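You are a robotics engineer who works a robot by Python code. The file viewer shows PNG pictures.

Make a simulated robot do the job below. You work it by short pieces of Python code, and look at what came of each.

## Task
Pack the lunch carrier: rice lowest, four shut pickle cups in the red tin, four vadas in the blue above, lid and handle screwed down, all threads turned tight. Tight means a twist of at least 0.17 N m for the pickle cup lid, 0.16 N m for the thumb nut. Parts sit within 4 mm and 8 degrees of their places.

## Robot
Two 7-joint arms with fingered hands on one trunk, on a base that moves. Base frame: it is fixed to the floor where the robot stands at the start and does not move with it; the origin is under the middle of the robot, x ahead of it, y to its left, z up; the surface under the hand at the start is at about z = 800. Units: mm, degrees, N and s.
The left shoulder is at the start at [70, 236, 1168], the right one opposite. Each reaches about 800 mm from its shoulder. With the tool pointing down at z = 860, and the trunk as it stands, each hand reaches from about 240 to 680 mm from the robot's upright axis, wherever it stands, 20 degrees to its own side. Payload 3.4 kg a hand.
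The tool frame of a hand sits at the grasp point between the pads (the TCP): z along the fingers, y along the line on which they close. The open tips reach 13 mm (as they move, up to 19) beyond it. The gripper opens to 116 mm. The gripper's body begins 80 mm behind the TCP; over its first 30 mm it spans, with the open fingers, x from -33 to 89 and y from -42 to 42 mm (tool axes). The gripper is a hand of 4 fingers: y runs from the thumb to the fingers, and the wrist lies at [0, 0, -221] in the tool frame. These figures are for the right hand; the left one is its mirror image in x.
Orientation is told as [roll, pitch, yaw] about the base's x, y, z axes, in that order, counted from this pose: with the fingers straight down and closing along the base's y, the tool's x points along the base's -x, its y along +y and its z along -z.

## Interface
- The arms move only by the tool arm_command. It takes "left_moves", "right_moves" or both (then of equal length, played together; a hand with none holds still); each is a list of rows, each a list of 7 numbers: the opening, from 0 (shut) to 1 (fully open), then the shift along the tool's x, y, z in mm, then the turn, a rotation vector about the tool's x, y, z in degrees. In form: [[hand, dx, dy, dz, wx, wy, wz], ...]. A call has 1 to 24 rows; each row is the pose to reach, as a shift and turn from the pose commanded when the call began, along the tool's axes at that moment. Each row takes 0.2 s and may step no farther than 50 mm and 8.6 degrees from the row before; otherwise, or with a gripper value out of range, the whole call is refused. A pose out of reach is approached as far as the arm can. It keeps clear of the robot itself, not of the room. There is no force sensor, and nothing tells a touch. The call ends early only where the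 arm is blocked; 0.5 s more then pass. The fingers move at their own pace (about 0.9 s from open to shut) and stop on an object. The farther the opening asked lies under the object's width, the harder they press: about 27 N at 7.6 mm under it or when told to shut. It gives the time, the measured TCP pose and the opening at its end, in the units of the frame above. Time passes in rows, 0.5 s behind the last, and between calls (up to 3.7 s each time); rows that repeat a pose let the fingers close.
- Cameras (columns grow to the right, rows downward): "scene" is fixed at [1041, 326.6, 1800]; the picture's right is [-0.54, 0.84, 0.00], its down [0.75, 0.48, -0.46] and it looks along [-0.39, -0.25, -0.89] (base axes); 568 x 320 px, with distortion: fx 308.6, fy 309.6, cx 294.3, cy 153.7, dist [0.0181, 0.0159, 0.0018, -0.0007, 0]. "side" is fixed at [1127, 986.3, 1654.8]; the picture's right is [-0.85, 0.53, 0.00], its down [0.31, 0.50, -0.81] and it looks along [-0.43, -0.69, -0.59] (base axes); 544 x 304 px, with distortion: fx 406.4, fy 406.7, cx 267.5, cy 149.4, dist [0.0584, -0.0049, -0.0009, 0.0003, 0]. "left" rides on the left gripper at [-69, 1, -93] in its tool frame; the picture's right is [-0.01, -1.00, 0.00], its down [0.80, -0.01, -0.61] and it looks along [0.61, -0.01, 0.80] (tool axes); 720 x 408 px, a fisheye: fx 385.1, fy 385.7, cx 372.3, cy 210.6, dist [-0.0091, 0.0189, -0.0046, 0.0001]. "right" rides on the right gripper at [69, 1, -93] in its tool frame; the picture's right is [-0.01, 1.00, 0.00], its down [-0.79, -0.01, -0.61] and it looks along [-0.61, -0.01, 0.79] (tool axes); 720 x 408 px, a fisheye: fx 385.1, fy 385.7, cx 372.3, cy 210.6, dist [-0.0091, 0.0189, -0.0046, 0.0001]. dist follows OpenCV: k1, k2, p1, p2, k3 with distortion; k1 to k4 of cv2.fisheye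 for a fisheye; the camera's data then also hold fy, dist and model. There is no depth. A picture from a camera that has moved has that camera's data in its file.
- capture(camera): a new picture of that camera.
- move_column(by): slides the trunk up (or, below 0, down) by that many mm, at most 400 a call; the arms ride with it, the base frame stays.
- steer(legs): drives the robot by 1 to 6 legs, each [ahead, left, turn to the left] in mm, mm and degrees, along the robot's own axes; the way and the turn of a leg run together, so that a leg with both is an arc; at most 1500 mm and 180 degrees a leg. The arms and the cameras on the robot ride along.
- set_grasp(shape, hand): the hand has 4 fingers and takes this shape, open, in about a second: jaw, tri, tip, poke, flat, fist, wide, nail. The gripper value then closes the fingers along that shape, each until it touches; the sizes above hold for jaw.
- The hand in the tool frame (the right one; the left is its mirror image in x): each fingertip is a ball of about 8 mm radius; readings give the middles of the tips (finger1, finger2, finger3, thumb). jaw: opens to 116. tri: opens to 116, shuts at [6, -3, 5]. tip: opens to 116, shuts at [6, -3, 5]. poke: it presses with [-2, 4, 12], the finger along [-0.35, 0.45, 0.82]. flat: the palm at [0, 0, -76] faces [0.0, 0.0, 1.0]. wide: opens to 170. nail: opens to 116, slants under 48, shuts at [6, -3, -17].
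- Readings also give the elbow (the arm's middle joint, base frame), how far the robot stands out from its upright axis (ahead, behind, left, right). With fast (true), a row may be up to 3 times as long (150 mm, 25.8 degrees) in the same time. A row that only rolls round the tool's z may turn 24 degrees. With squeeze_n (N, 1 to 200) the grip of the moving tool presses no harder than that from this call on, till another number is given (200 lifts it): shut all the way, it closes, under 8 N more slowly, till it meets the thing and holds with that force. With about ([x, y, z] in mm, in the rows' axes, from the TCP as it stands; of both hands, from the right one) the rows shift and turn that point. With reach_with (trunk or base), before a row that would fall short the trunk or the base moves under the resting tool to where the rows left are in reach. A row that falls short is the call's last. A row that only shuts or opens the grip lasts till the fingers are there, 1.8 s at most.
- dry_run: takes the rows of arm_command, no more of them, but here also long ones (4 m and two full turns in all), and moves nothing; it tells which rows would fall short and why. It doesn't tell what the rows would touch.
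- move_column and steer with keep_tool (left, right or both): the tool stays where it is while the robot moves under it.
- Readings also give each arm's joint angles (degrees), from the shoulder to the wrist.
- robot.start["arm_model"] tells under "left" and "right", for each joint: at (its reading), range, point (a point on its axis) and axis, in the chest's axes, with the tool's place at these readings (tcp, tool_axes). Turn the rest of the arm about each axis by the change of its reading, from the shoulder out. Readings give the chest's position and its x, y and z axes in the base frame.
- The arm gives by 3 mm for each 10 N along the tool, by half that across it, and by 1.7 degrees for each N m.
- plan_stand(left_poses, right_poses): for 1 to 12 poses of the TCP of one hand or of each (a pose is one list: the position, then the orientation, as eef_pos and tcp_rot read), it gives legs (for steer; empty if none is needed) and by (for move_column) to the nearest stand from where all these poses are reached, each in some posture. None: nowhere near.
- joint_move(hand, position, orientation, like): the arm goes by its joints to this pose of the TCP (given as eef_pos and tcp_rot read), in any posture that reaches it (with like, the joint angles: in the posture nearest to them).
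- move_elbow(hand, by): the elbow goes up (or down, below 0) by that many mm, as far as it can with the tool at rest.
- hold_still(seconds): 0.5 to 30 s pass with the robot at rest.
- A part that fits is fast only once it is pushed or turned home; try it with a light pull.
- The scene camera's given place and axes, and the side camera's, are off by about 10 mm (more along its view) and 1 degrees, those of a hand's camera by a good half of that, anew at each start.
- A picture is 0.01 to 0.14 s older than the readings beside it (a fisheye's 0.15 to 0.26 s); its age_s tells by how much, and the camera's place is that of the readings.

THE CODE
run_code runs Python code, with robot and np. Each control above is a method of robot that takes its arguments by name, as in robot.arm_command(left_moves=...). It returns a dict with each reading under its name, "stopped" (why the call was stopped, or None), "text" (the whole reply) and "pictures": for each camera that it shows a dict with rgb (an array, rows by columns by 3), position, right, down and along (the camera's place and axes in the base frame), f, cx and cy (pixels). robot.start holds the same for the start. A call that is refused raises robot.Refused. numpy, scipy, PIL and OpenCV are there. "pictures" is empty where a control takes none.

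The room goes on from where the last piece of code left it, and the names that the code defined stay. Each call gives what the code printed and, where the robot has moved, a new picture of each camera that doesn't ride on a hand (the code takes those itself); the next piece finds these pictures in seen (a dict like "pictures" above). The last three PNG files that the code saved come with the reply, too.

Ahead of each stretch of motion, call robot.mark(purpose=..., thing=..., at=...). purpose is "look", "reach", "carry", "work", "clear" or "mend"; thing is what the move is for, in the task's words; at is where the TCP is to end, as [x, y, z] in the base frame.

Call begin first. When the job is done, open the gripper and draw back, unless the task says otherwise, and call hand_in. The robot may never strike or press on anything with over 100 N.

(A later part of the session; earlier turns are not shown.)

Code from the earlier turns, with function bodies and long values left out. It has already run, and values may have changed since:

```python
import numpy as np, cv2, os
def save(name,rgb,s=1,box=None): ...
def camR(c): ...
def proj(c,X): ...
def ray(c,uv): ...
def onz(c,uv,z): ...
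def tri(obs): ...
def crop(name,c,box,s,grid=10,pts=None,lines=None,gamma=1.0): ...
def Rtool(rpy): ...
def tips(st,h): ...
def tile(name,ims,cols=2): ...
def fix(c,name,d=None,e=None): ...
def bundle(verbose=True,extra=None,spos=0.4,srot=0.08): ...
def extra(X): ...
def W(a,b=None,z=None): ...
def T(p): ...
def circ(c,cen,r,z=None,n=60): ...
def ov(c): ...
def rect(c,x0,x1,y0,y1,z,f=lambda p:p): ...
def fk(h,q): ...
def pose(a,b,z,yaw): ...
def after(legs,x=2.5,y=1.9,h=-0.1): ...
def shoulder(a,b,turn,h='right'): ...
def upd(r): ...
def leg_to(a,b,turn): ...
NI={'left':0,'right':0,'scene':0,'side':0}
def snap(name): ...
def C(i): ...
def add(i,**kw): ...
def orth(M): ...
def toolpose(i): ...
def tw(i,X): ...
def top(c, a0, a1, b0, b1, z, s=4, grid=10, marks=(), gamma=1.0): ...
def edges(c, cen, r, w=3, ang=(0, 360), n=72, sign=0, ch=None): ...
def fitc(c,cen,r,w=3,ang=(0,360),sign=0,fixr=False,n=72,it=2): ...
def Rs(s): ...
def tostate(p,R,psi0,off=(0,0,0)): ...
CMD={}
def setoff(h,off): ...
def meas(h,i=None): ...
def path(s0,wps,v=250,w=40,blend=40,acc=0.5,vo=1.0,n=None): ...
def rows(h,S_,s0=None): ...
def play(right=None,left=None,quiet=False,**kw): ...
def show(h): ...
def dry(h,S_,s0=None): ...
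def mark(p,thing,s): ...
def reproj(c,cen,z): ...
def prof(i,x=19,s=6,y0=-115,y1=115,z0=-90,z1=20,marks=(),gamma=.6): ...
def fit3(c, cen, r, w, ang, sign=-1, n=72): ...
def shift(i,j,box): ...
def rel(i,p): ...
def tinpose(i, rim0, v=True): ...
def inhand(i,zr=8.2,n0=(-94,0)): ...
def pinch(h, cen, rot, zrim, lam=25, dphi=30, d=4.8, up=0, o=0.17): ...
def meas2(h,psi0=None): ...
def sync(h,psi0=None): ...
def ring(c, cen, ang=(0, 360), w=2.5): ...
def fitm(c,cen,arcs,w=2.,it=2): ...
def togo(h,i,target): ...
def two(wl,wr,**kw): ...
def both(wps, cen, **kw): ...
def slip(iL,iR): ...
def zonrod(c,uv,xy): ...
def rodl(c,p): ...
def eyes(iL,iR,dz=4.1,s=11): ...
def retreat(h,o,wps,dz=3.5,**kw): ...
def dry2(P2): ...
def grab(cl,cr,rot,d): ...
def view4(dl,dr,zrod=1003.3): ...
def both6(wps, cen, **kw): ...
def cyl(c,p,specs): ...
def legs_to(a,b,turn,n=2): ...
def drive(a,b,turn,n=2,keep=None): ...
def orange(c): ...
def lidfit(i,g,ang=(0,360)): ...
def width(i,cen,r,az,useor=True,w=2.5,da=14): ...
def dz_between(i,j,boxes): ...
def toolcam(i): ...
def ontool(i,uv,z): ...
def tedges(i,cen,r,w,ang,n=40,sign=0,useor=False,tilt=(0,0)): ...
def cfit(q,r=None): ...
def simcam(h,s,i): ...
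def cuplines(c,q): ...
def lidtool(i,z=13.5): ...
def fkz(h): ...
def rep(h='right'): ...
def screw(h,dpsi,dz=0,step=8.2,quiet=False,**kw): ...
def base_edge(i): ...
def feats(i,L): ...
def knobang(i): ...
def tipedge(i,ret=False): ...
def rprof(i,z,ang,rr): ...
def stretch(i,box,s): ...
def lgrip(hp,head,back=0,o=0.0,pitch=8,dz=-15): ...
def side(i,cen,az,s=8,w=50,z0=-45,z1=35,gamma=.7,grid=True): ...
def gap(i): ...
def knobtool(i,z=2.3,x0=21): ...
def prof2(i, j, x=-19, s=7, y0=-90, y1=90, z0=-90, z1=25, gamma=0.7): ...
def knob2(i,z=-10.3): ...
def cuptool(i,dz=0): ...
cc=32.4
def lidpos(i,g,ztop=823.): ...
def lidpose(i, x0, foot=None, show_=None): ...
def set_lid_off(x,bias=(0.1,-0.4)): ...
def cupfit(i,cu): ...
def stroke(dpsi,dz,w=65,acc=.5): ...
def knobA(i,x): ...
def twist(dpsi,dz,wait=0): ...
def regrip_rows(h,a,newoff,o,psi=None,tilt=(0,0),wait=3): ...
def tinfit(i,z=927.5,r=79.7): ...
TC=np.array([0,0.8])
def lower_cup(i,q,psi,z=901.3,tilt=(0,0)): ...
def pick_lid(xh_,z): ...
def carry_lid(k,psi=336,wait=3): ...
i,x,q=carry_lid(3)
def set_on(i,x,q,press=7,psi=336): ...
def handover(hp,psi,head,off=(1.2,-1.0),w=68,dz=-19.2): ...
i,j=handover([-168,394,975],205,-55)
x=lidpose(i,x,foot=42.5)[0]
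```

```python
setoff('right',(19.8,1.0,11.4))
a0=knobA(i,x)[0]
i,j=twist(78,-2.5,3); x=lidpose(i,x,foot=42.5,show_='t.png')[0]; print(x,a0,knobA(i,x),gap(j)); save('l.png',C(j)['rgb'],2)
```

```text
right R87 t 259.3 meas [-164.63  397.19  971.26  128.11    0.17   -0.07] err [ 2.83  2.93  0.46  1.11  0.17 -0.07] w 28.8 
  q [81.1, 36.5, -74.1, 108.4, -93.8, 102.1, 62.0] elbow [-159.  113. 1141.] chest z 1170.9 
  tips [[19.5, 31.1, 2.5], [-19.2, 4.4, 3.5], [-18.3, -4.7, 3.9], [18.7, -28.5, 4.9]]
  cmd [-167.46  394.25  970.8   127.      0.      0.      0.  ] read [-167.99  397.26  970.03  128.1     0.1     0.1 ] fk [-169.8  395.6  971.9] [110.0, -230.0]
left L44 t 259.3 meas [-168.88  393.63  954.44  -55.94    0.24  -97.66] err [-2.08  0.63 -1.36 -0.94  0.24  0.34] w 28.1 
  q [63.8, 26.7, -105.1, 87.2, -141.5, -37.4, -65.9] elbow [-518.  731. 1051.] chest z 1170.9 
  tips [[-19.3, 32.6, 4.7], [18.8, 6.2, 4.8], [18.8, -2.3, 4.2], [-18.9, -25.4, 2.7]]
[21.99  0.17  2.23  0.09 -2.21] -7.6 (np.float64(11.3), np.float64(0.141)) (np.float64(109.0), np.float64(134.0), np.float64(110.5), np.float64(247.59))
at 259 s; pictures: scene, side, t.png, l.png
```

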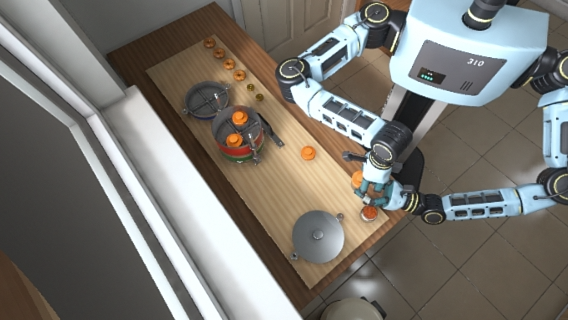

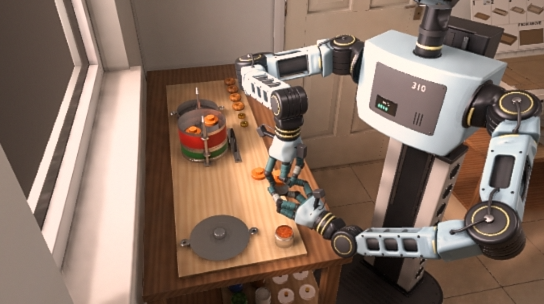

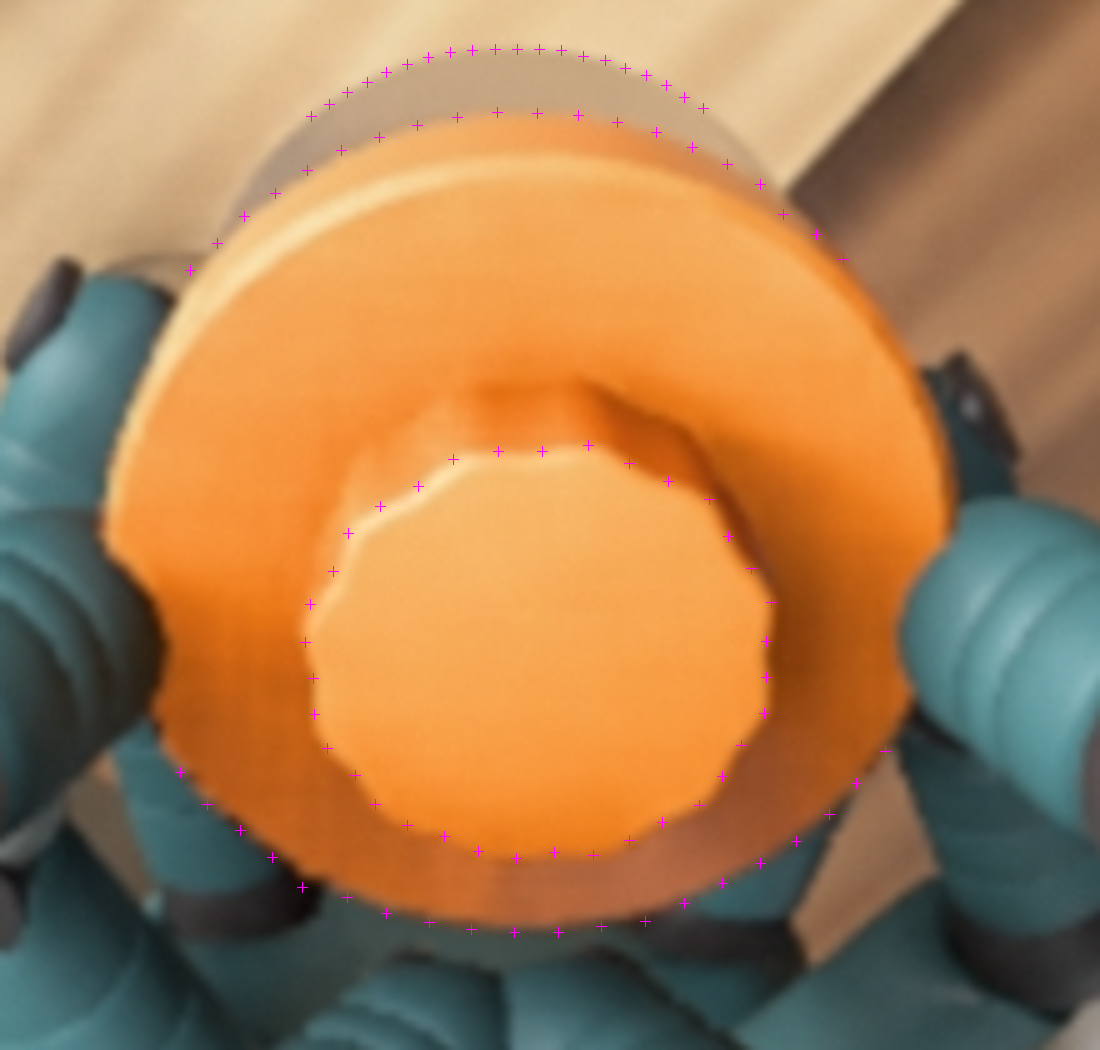

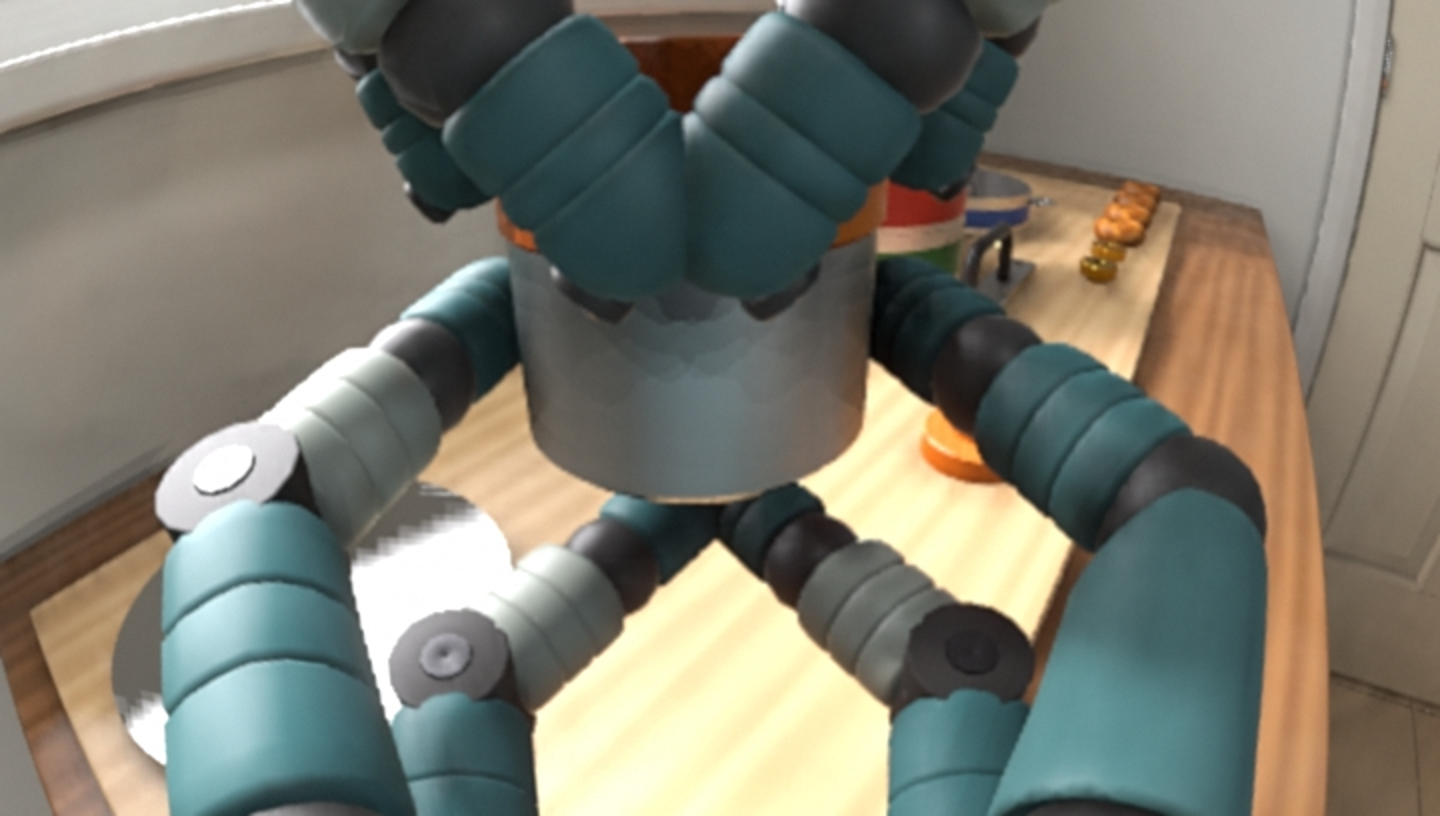

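```python
def to_knob(x,dpsi=0,rise=None):
    g=CMD['right'].copy(); a=g.copy(); a[6]=.32; a[3]+=.6
    b=a.copy(); b[:3]=T(W(a[:3])+Rs(a)@[(x[0]-18.8)*.6,x[1]*.6,0]); b[2]+=(14.6-x[2]) if rise is None else rise; b[3]+=dpsi; e=b.copy(); e[6]=.205
    S_=np.vstack([a,a,a,path(a,[b],v=70,acc=.25),e]); mark('reach','pickle cup lid knob',e)
    r=play(right=S_); setoff('right',(18.8,0,14.3+9.5)); rep(); show('left'); i='R%d'%NI['right']; j='L%d'%NI['left']
    x=lidpose(i,[19.5,0,14.5,0,0],foot=42.5,show_='r.png')[0]; print(x); crop('l.png',C(j),(220,0,500,160),5,grid=0,gamma=.7); return i,x
i,x=to_knob(x,6)
print(lidpose('R62',[20,0,14,0,0],foot=42.5))
```

```text
right R88 t 262.1 meas [-165.85  394.82  983.3   133.66   -0.17   -0.11] err [ 0.52  2.15  0.13  0.06 -0.17 -0.11] w 34.2 
  q [82.1, 36.6, -73.2, 108.7, -92.3, 103.4, 56.8] elbow [-160.  116. 1147.] chest z 1170.9 
  tips [[18.8, 24.1, 4.7], [-19.1, 25.8, 5.6], [-19.3, -25.5, 4.6], [18.0, -26.8, 5.3]]
  cmd [-166.33  394.09  970.77  133.6     0.      0.      0.2 ] read [-166.76  397.35  969.17  133.6    -0.1    -0.1 ] fk [-170.1  395.6  970.9] [110.0, -220.0]
left L45 t 262.1 meas [-168.04  395.04  954.03  -54.81    0.27  -97.77] err [-1.24  2.04 -1.77  0.19  0.27  0.23] w 28.0 
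  q [63.0, 27.2, -104.2, 87.9, -140.8, -36.5, -67.1] elbow [-520.  730. 1049.] chest z 1170.9 
  tips [[-18.8, 30.3, 5.1], [18.8, 6.2, 4.8], [18.8, -2.3, 4.2], [-18.4, -29.3, 4.3]]
[19.49 -0.59 12.55 -0.97  0.27]
(array([20.68, -0.4 , 13.58,  0.96,  1.02]), 0.16)
at 262 s; pictures: scene, side, r.png, l.png
```

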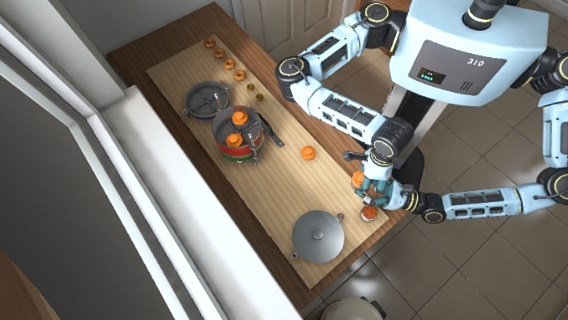

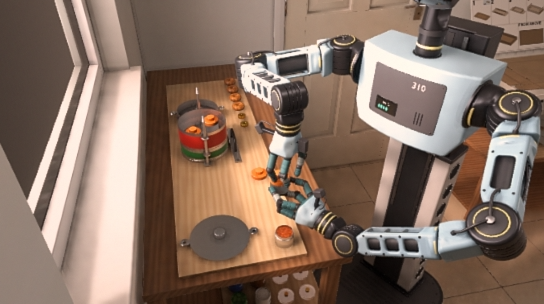

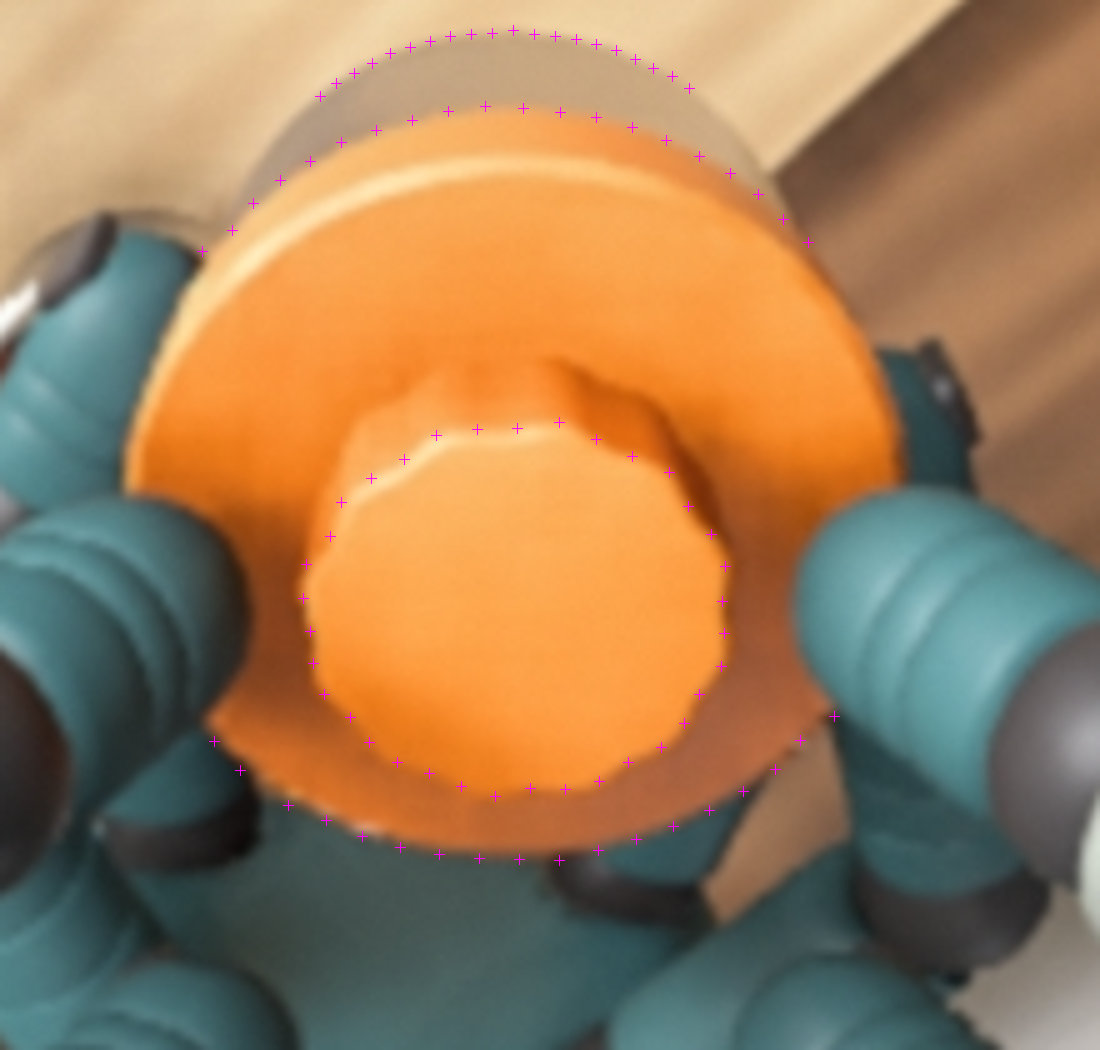

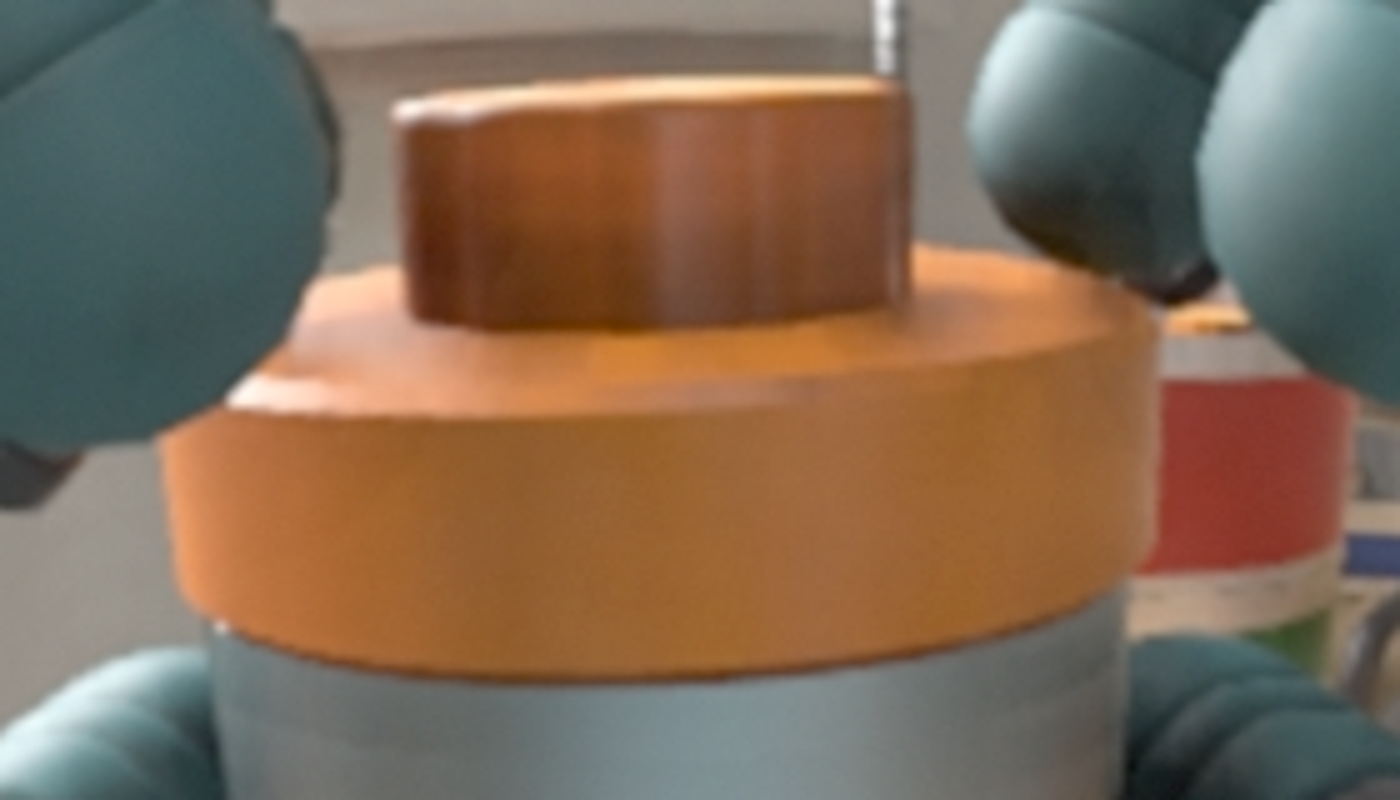

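```python
def grip_knob(x,up=None):
    g=CMD['right'].copy(); g[:3]=T(W(g[:3])+Rs(g)@[x[0]-19.0,x[1],0]); up=13.9-x[2] if up is None else up
    a=g.copy(); a[2]+=up; b=a.copy(); b[6]=0; e=b.copy(); e[2]-=1.8
    r=play(right=[a,a,b,b,b,e,e,e,e,e,e]); rep(); i='R%d'%NI['right']; j=snap('left')
    x=lidpose(i,[19,0,13,0,0],foot=42.5,show_='r.png')[0]; print(x); crop('l.png',C(j),(220,0,500,160),5,grid=0,gamma=.7); return i,x
i,x=grip_knob(x)
```

```text
right R89 t 265.2 meas [-165.05  396.95  969.29  133.85   -0.15   -0.1 ] err [ 0.52  2.81 -1.03  0.25 -0.15 -0.1 ] w 13.7 
  q [85.3, 37.1, -76.2, 108.3, -90.2, 101.6, 56.6] elbow [-157.  110. 1153.] chest z 1168.6 
  tips [[18.8, 18.8, 4.2], [-20.0, 4.7, 3.5], [-19.1, -4.2, 3.8], [18.0, -15.5, 3.7]]
  cmd [-165.57  394.14  970.32  133.6     0.      0.      0.  ] read [-166.32  396.39  970.1   133.7    -0.2    -0.  ] fk [-168.4  395.   971.8] [110.0, -220.0]
[18.09  1.1  13.05 -0.21  0.9 ]
at 265 s; pictures: scene, side, r.png, l.png
```

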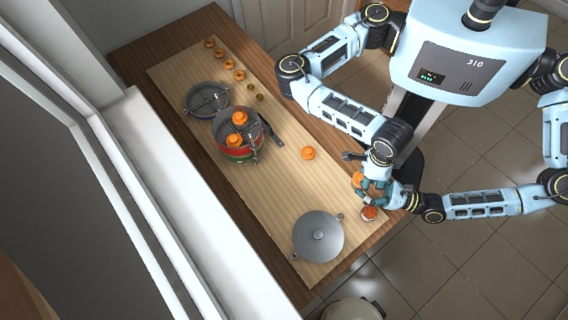

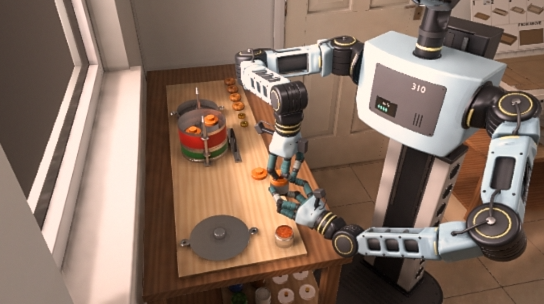

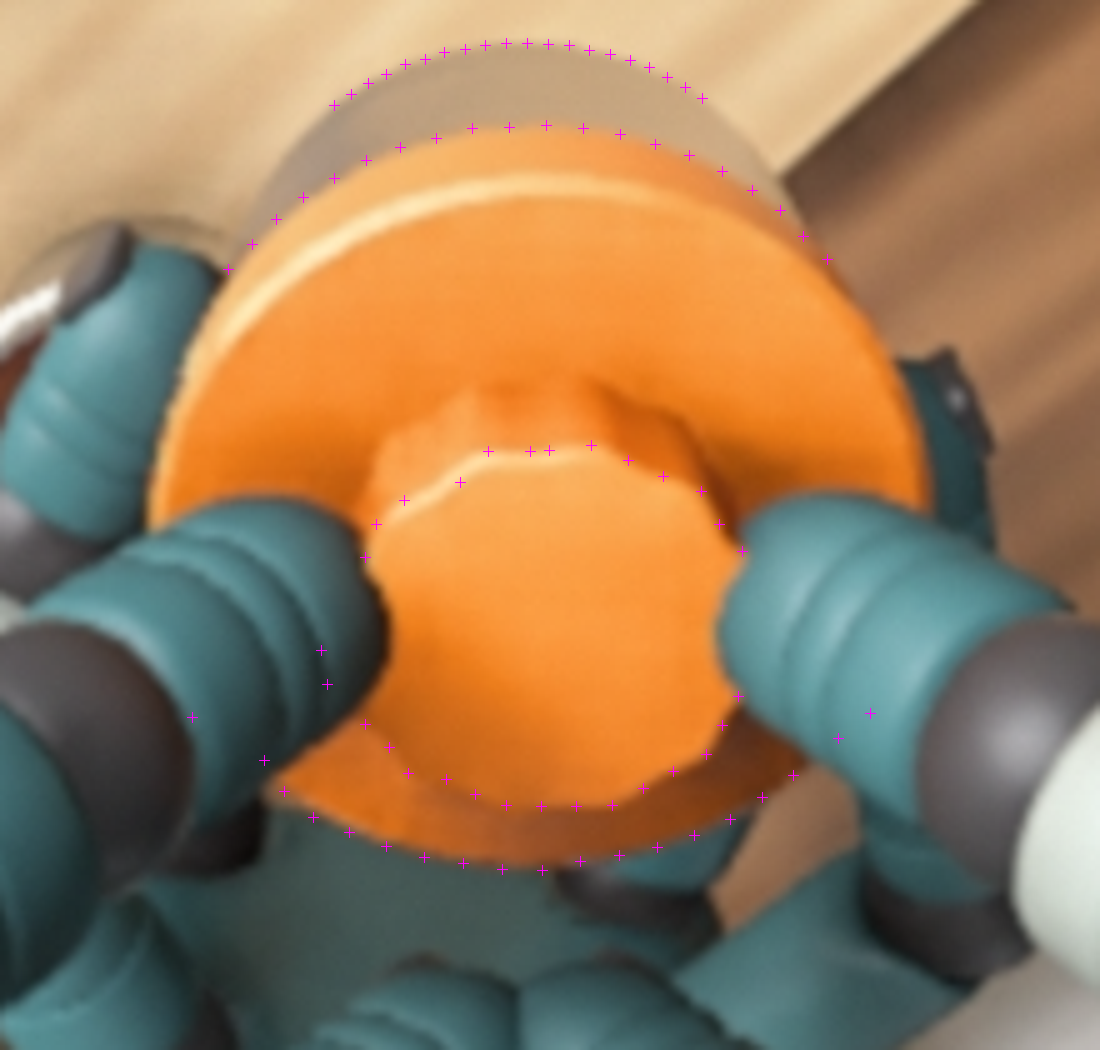

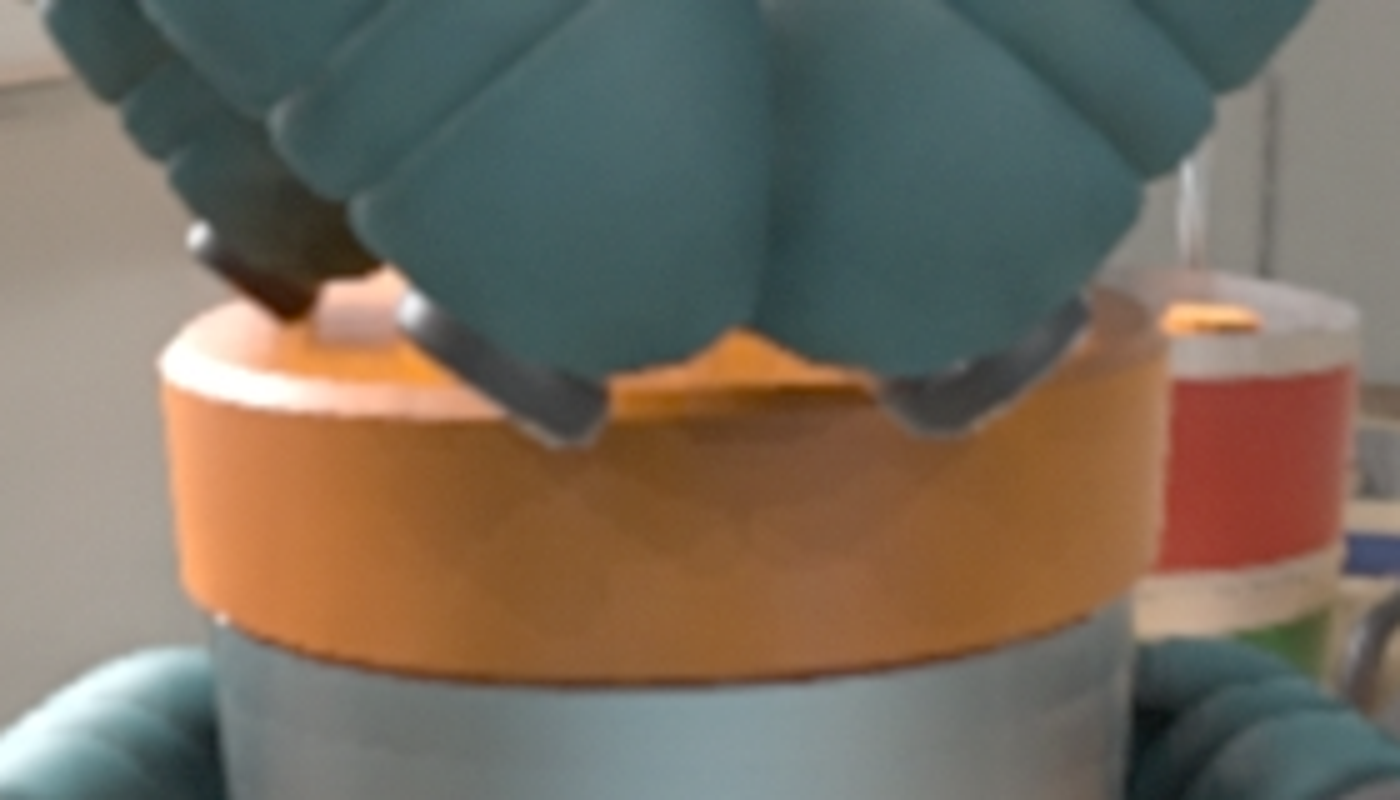

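```python
setoff('right',(18.3,1.1,22.5))
q=TC+[cc,-cc]; psi=135
gl=CMD['left'].copy(); gl[6]=.6; gr=CMD['right'].copy()
Sl=np.vstack([[gl]*4,path(gl,[lgrip([-168,470,975],-48,128,.6,dz=-19)],v=200)])
Sr=np.vstack([[gr]*4,path(gr,[[-105,110,980],[-35,10,978],[q[0]-.7,q[1]-1.7,968,psi]],v=200,acc=.7,blend=[60,35])])
mark('carry','pickle cup',[q[0],q[1],903])
if dry2(dict(left=Sl,right=Sr)):
    r=play(left=Sl,right=Sr); rep()
    i='R%d'%NI['right']; x=lidpose(i,x,foot=42.5)[0]; print(x,tinfit(i)); save('r.png',C(i)['rgb'],2)
    top(C(i),-100,100,-110,100,927.5,s=4,marks=[(TC[0],TC[1],80),(TC[0],TC[1],77.7)]).save('t.png')
```

```text
dry every row is in reach
right R90 t 270.9 meas [ 32.62 -33.51 968.32 135.01  -0.05   0.1 ] err [ 0.92 -0.21  0.32  0.01 -0.05  0.1 ] w 13.6 
  q [72.8, 91.0, -66.1, 83.6, -90.6, 96.6, -22.6] elbow [-273. -104. 1178.] chest z 1172.0 
  tips [[18.8, 18.8, 4.2], [-19.6, 5.0, 2.3], [-19.1, -4.2, 3.8], [18.8, -15.4, 4.0]]
left L47 t 270.9 meas [-253.15  567.01  936.64  -47.87    0.55  -97.83] err [-0.33  2.81 -1.54  0.13  0.55  0.17] w 70.2 
  q [64.5, 54.1, -110.5, 93.8, -147.0, -53.0, -63.1] elbow [-626.  789. 1086.] chest z 1172.0 
  tips [[-19.4, 42.8, 5.5], [18.7, 42.5, 4.7], [19.1, -43.9, 4.9], [-19.1, -42.6, 4.9]]
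  cmd [ 31.7 -33.3 968.  135.    0.    0.    0. ] read [ 30.14 -31.08 966.67 135.    -0.1    0.2 ] fk [ 27.9 -33.7 967.8] [190.0, -150.0]
[17.6   0.95 13.35 -0.46  0.84] (array([ -1.  ,   0.42, 927.5 ]), np.float64(79.7), 0.24, 123)
at 271 s; pictures: scene, side, r.png, t.png
```

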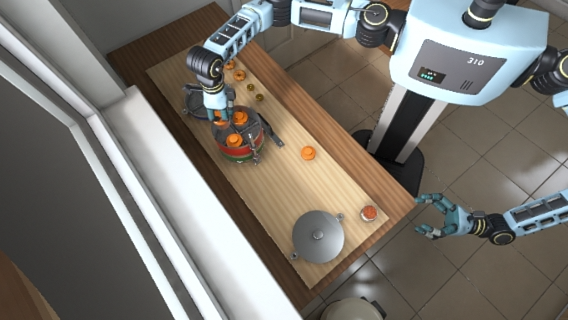

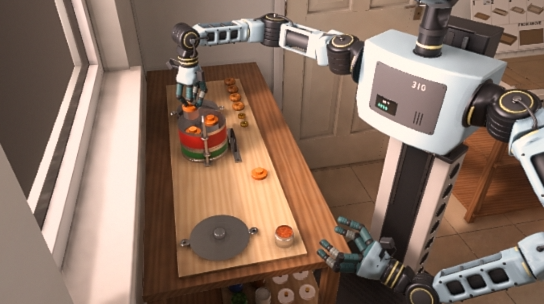

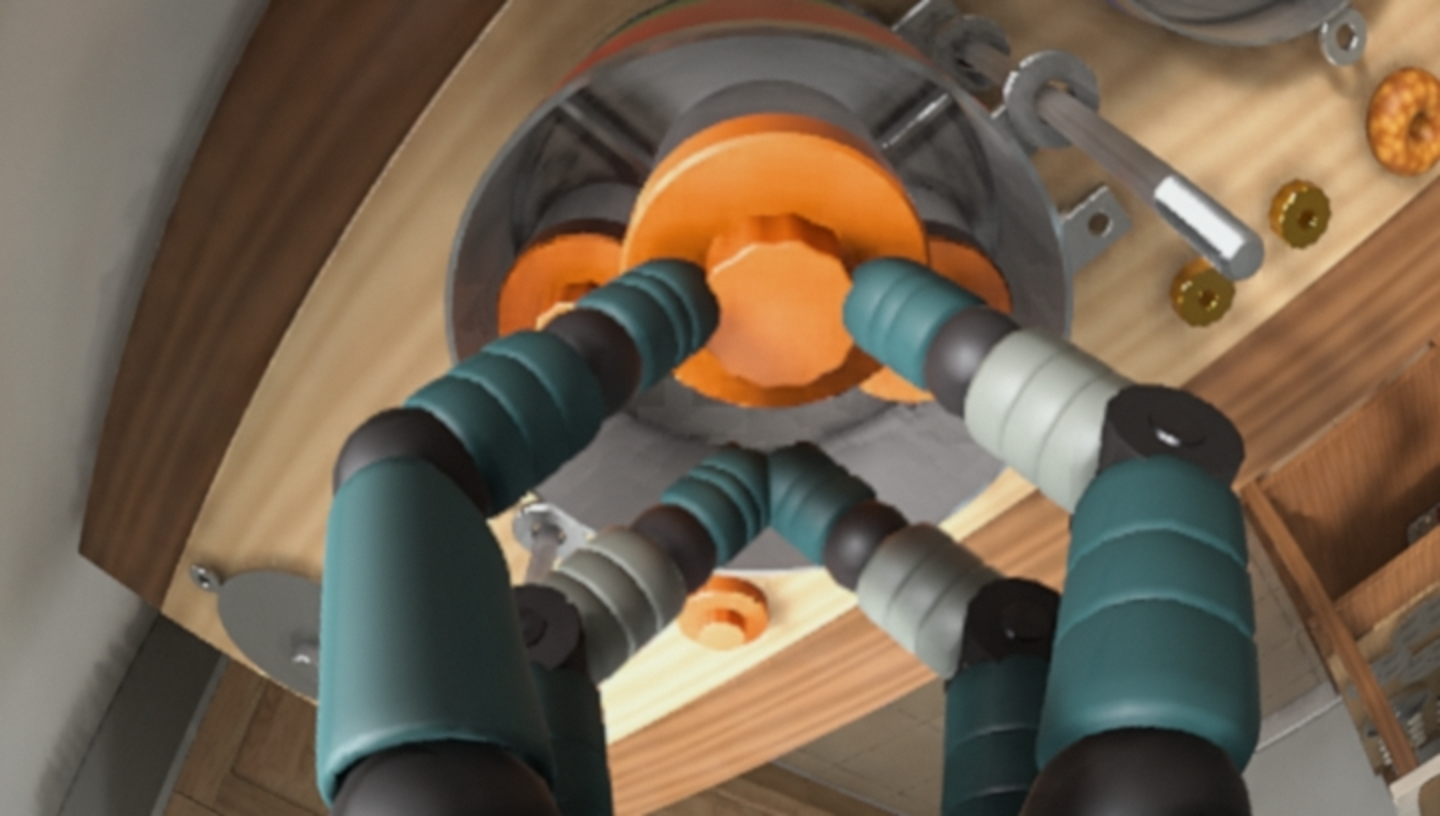

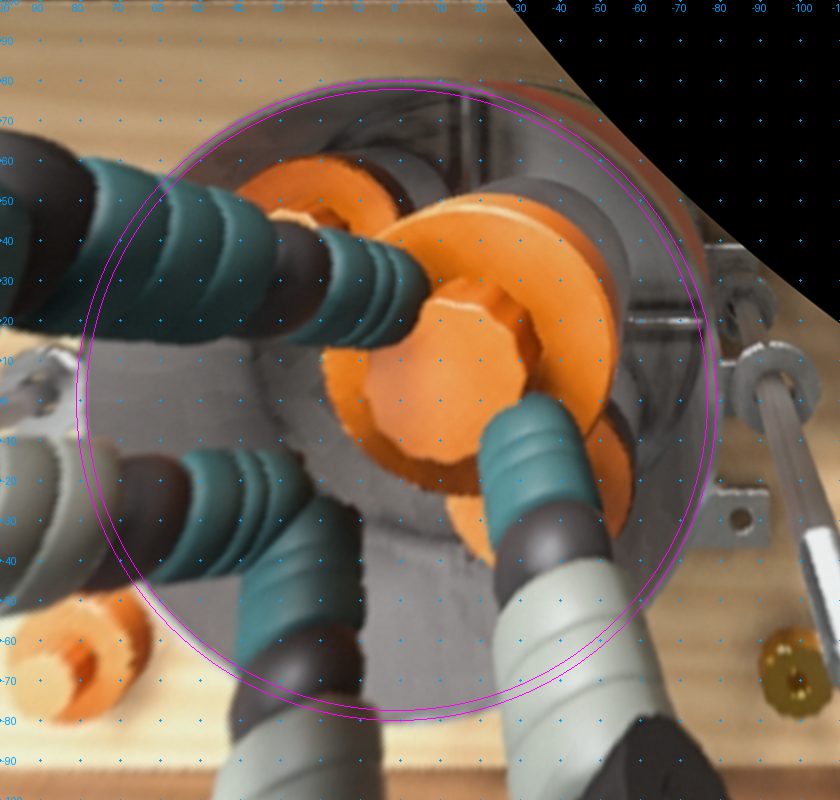

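```python
setoff('right',(17.8,1.0,22.8))
i=lower_cup('R90',np.array([-.4,.3])+[cc,-cc],135,z=902.2)
x=lidpose(i,x)[0]; print(x,tinfit(i)); save('r.png',C(i)['rgb'],2)
top(C(i),-100,100,-110,100,912.5,s=4,marks=[(TC[0]+a*cc,TC[1]+b*cc,26) for a in(1,-1) for b in(1,-1)]).save('t.png')
```

```text
[ 31.08 -31.89 901.88 135.     0.     0.     0.  ]
right R91 t 272.5 meas [ 32.06 -30.94 902.18 135.     0.05   0.25] err [ 0.98  0.94  0.3  -0.    0.05  0.25] w 13.5 
  q [66.2, 90.8, -71.0, 83.5, -89.4, 85.2, -22.5] elbow [-272. -107. 1172.] chest z 1172.8 
  tips [[18.8, 18.8, 4.2], [-19.6, 5.0, 2.3], [-19.1, -4.2, 3.8], [18.8, -15.4, 4.0]]
  cmd [ 31.08 -31.89 901.88 135.     0.     0.     0.  ] read [ 32.23 -29.78 902.89 134.9   -0.     0.3 ] fk [ 28.  -33.4 903.5] [190.0, -150.0]
[16.51  1.29 14.34 -0.2  -0.54] (array([ -0.99,  -0.06, 927.5 ]), np.float64(79.7), 0.35, 149)
at 272 s; pictures: scene, side, r.png, t.png
```

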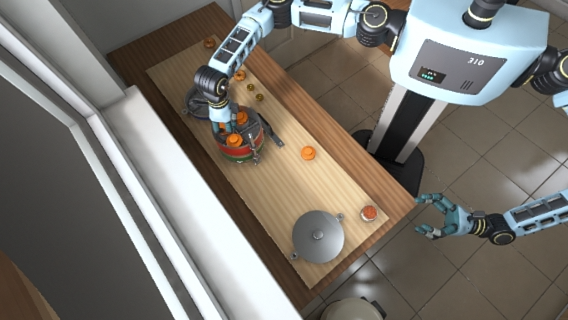

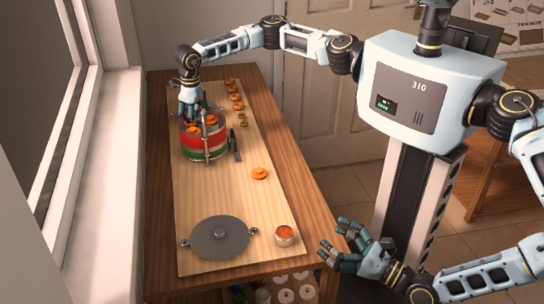

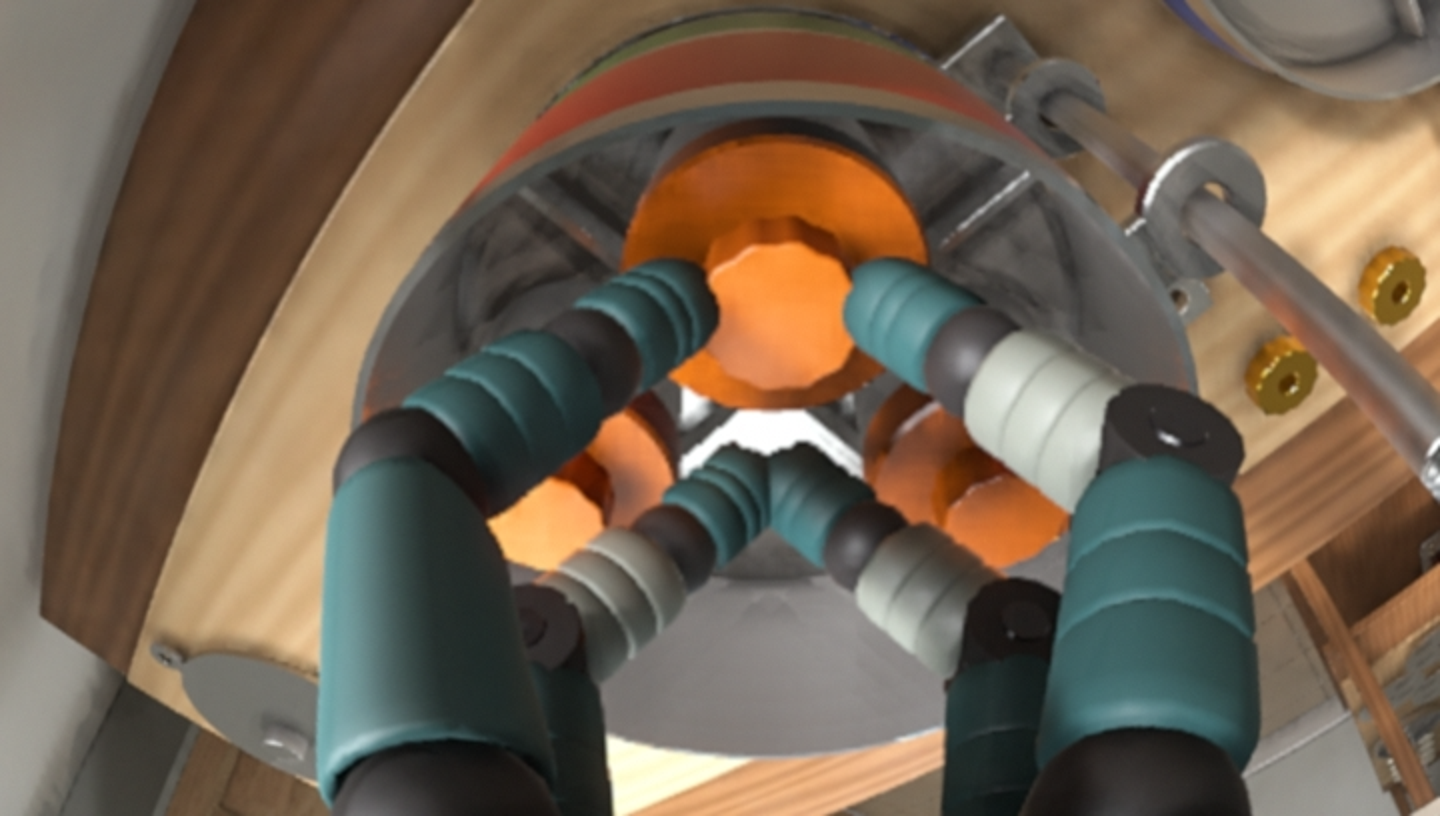

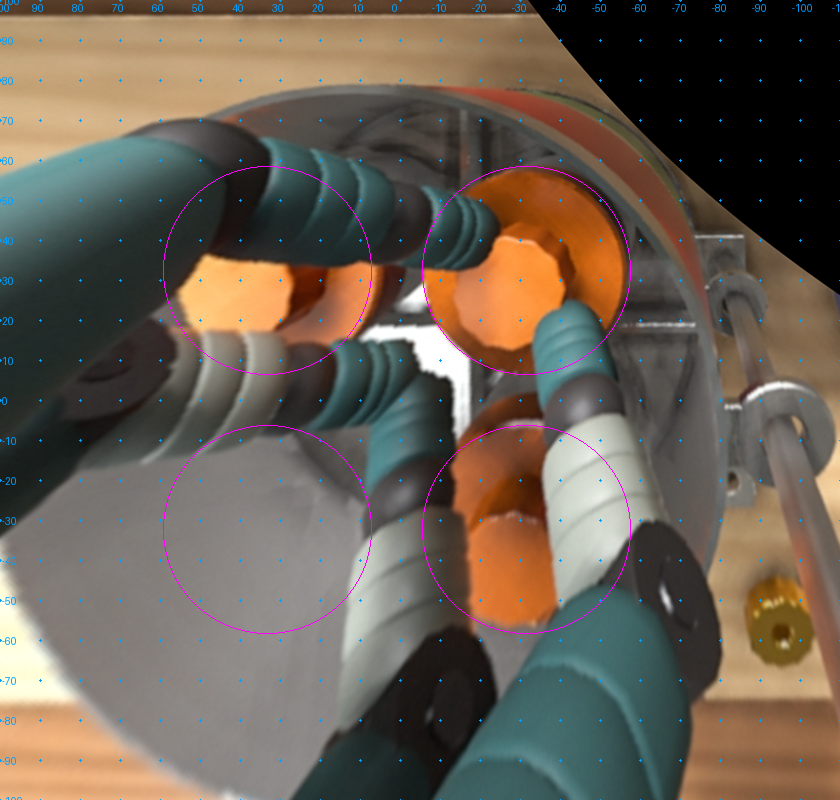

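```python
setoff('right',(19,0,10))
g=CMD['right'].copy(); a=g.copy(); a[2]+=1.5; a[6]=.18; b=a.copy(); b[2]+=1.8
l4=np.array([-156.3,181.5])
hov=[l4[0]-1,l4[1]-1.8,848,205,0,0,.345]
S_=np.vstack([a,b,b,path(b,[[None,None,965],[-110,30,965,150,0,0,.2],hov],v=230,w=60,blend=[14,55])])
print(S_[:,[0,1,2,3,6]].round(2).tolist())
mark('reach','pickle cup lid',[l4[0],l4[1],817])
if dry2(dict(right=S_)):
    r=play(right=S_,fast=True); rep()
    i='R%d'%NI['right']; save('r.png',C(i)['rgb'],2); x=lidpose(i,[19,0,35,0,0])[0]; print(x)
```

```text
[[32.64, -32.03, 916.18, 135.0, 0.18], [32.64, -32.03, 917.98, 135.0, 0.18], [32.64, -32.03, 917.98, 135.0, 0.18], [32.64, -32.03, 925.86, 135.0, 0.18], [32.64, -32.03, 949.5, 135.0, 0.18], [6.53, -20.67, 965.0, 137.75, 0.18], [-32.51, -3.7, 965.0, 141.85, 0.19], [-71.3, 13.75, 964.47, 146.16, 0.2], [-104.02, 38.57, 954.88, 153.7, 0.21], [-122.35, 69.39, 934.18, 164.48, 0.24], [-132.0, 99.63, 910.58, 175.58, 0.27], [-141.55, 129.85, 886.96, 186.69, 0.3], [-150.23, 157.33, 865.49, 196.78, 0.32], [-155.53, 174.11, 852.37, 202.94, 0.34], [-157.3, 179.7, 848.0, 205.0, 0.34]]
dry every row is in reach
right R92 t 275.9 meas [-156.56  183.77  848.4   205.26   -0.14    0.11] err [ 0.74  4.07  0.4   0.26 -0.14  0.11] w 57.0 
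  q [64.0, 89.6, -84.7, 134.8, -105.4, 75.6, -38.3] elbow [-270. -105. 1162.] chest z 1172.9 
  tips [[19.2, 36.7, 2.9], [-19.4, 36.7, 4.7], [-18.8, -38.0, 5.5], [18.6, -36.7, 5.1]]
  cmd [-157.3   179.7   848.    205.      0.      0.      0.34] read [-157.3   183.04  847.13  205.2    -0.2     0.1 ] fk [-159.4  181.3  848.2] [210.0, -130.0]
[18.64 -1.32 34.17  0.3  -0.75]
at 276 s; pictures: scene, side, r.png
```

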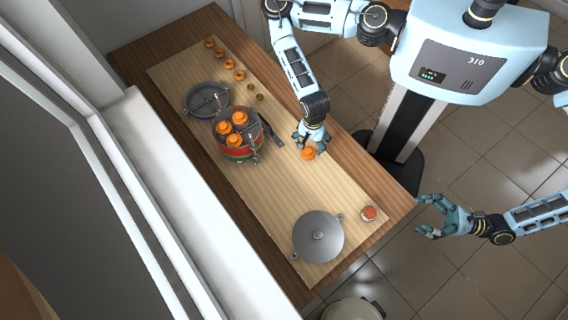

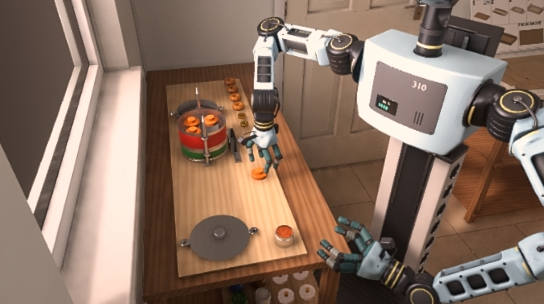

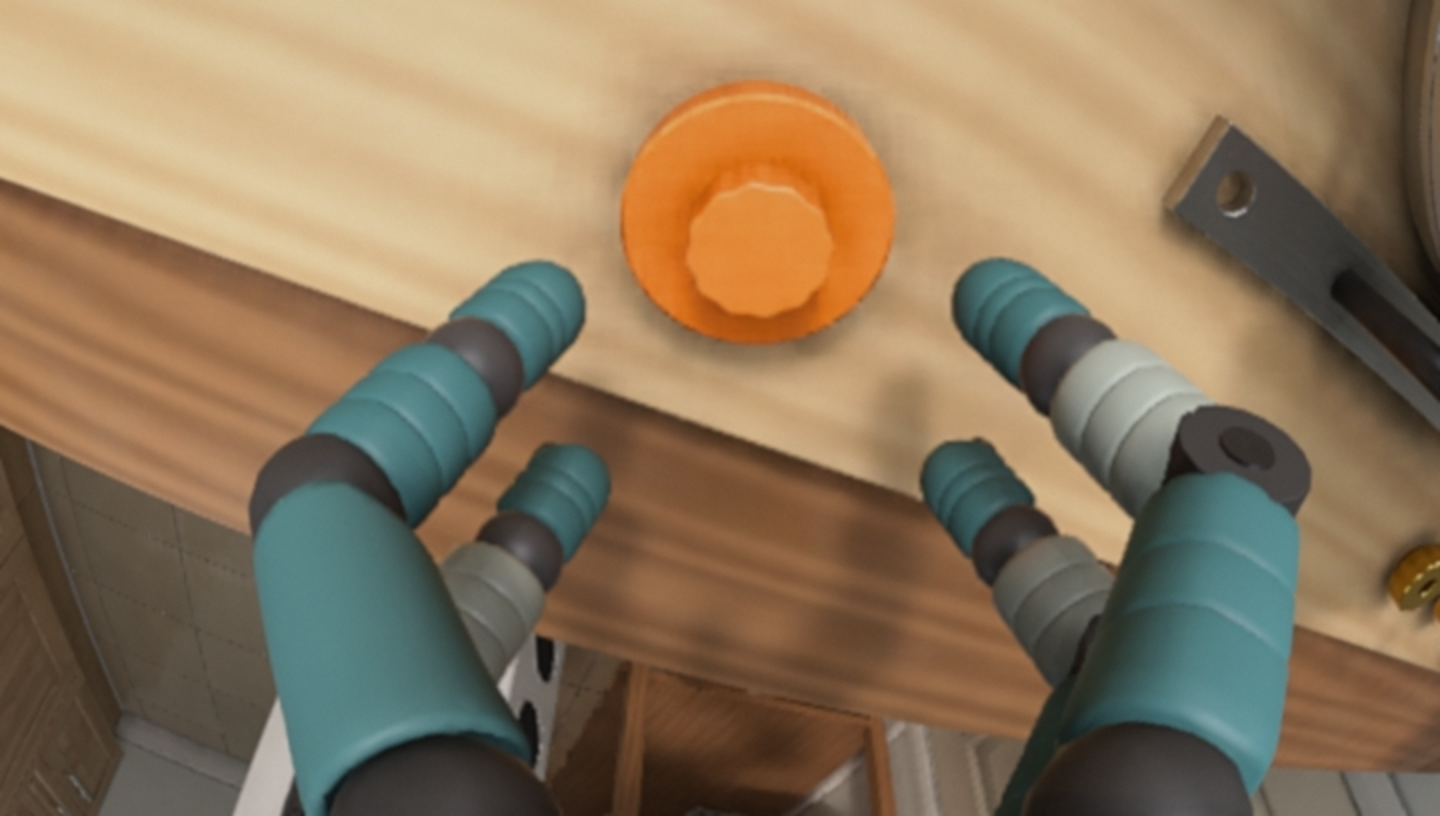

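```python
i,x=pick_lid([18.7,-1.1],817.4)
if abs(x[0]-19)<2 and abs(x[1])<2 and x[2]<4.2:
    i,x,q=carry_lid(4)
```

```text
[-157.86  180.65  817.4   205.      0.      0.      0.34]
right R93 t 278.9 meas [-158.23  185.02  817.44  205.26   -0.09    0.18] err [-0.37  4.36  0.04  0.26 -0.09  0.18] w 36.8 
  q [60.4, 87.4, -87.2, 132.5, -110.1, 71.5, -37.1] elbow [-262.  -98. 1152.] chest z 1172.9 
  tips [[18.4, 33.9, 3.9], [-19.4, 12.8, 4.9], [-18.9, -12.6, 5.0], [18.1, -33.3, 4.2]]
  cmd [-157.86  180.65  817.4   205.      0.      0.      0.  ] read [-158.39  182.88  817.37  205.2    -0.2     0.2 ] fk [-161.6  181.4  817.5] [210.0, -130.0]
[19.46  0.7   3.22  0.41 -1.53]
dry every row is in reach
right R94 t 283.6 meas [-174.    416.42  875.77  335.84    0.09   -0.19] err [-0.24 -1.38 -0.23 -0.16  0.09 -0.19] w 29.5 
  q [77.9, 38.4, -86.8, 104.1, -100.5, 88.1, -150.7] elbow [-158.  103. 1122.] chest z 1169.4 
  tips [[17.8, 30.9, 3.3], [-18.7, 5.6, 4.0], [-19.0, -4.3, 2.9], [17.5, -27.9, 4.0]]
  cmd [-173.75  417.8   876.    336.      0.      0.      0.  ] read [-175.56  417.47  875.73  335.9     0.     -0.2 ] fk [-176.7  417.5  875.9] [330.0, -20.0]
[19.45  1.07  4.27  0.12 -0.41]
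cup (array([-163.57,  467.51,  851.  ]), np.float64(21.93), 0.06, 105) (array([-163.88,  467.34,  851.64]), np.float64(21.84), 0.09, 108)
at 284 s; pictures: scene, side, r.png, t.png
```

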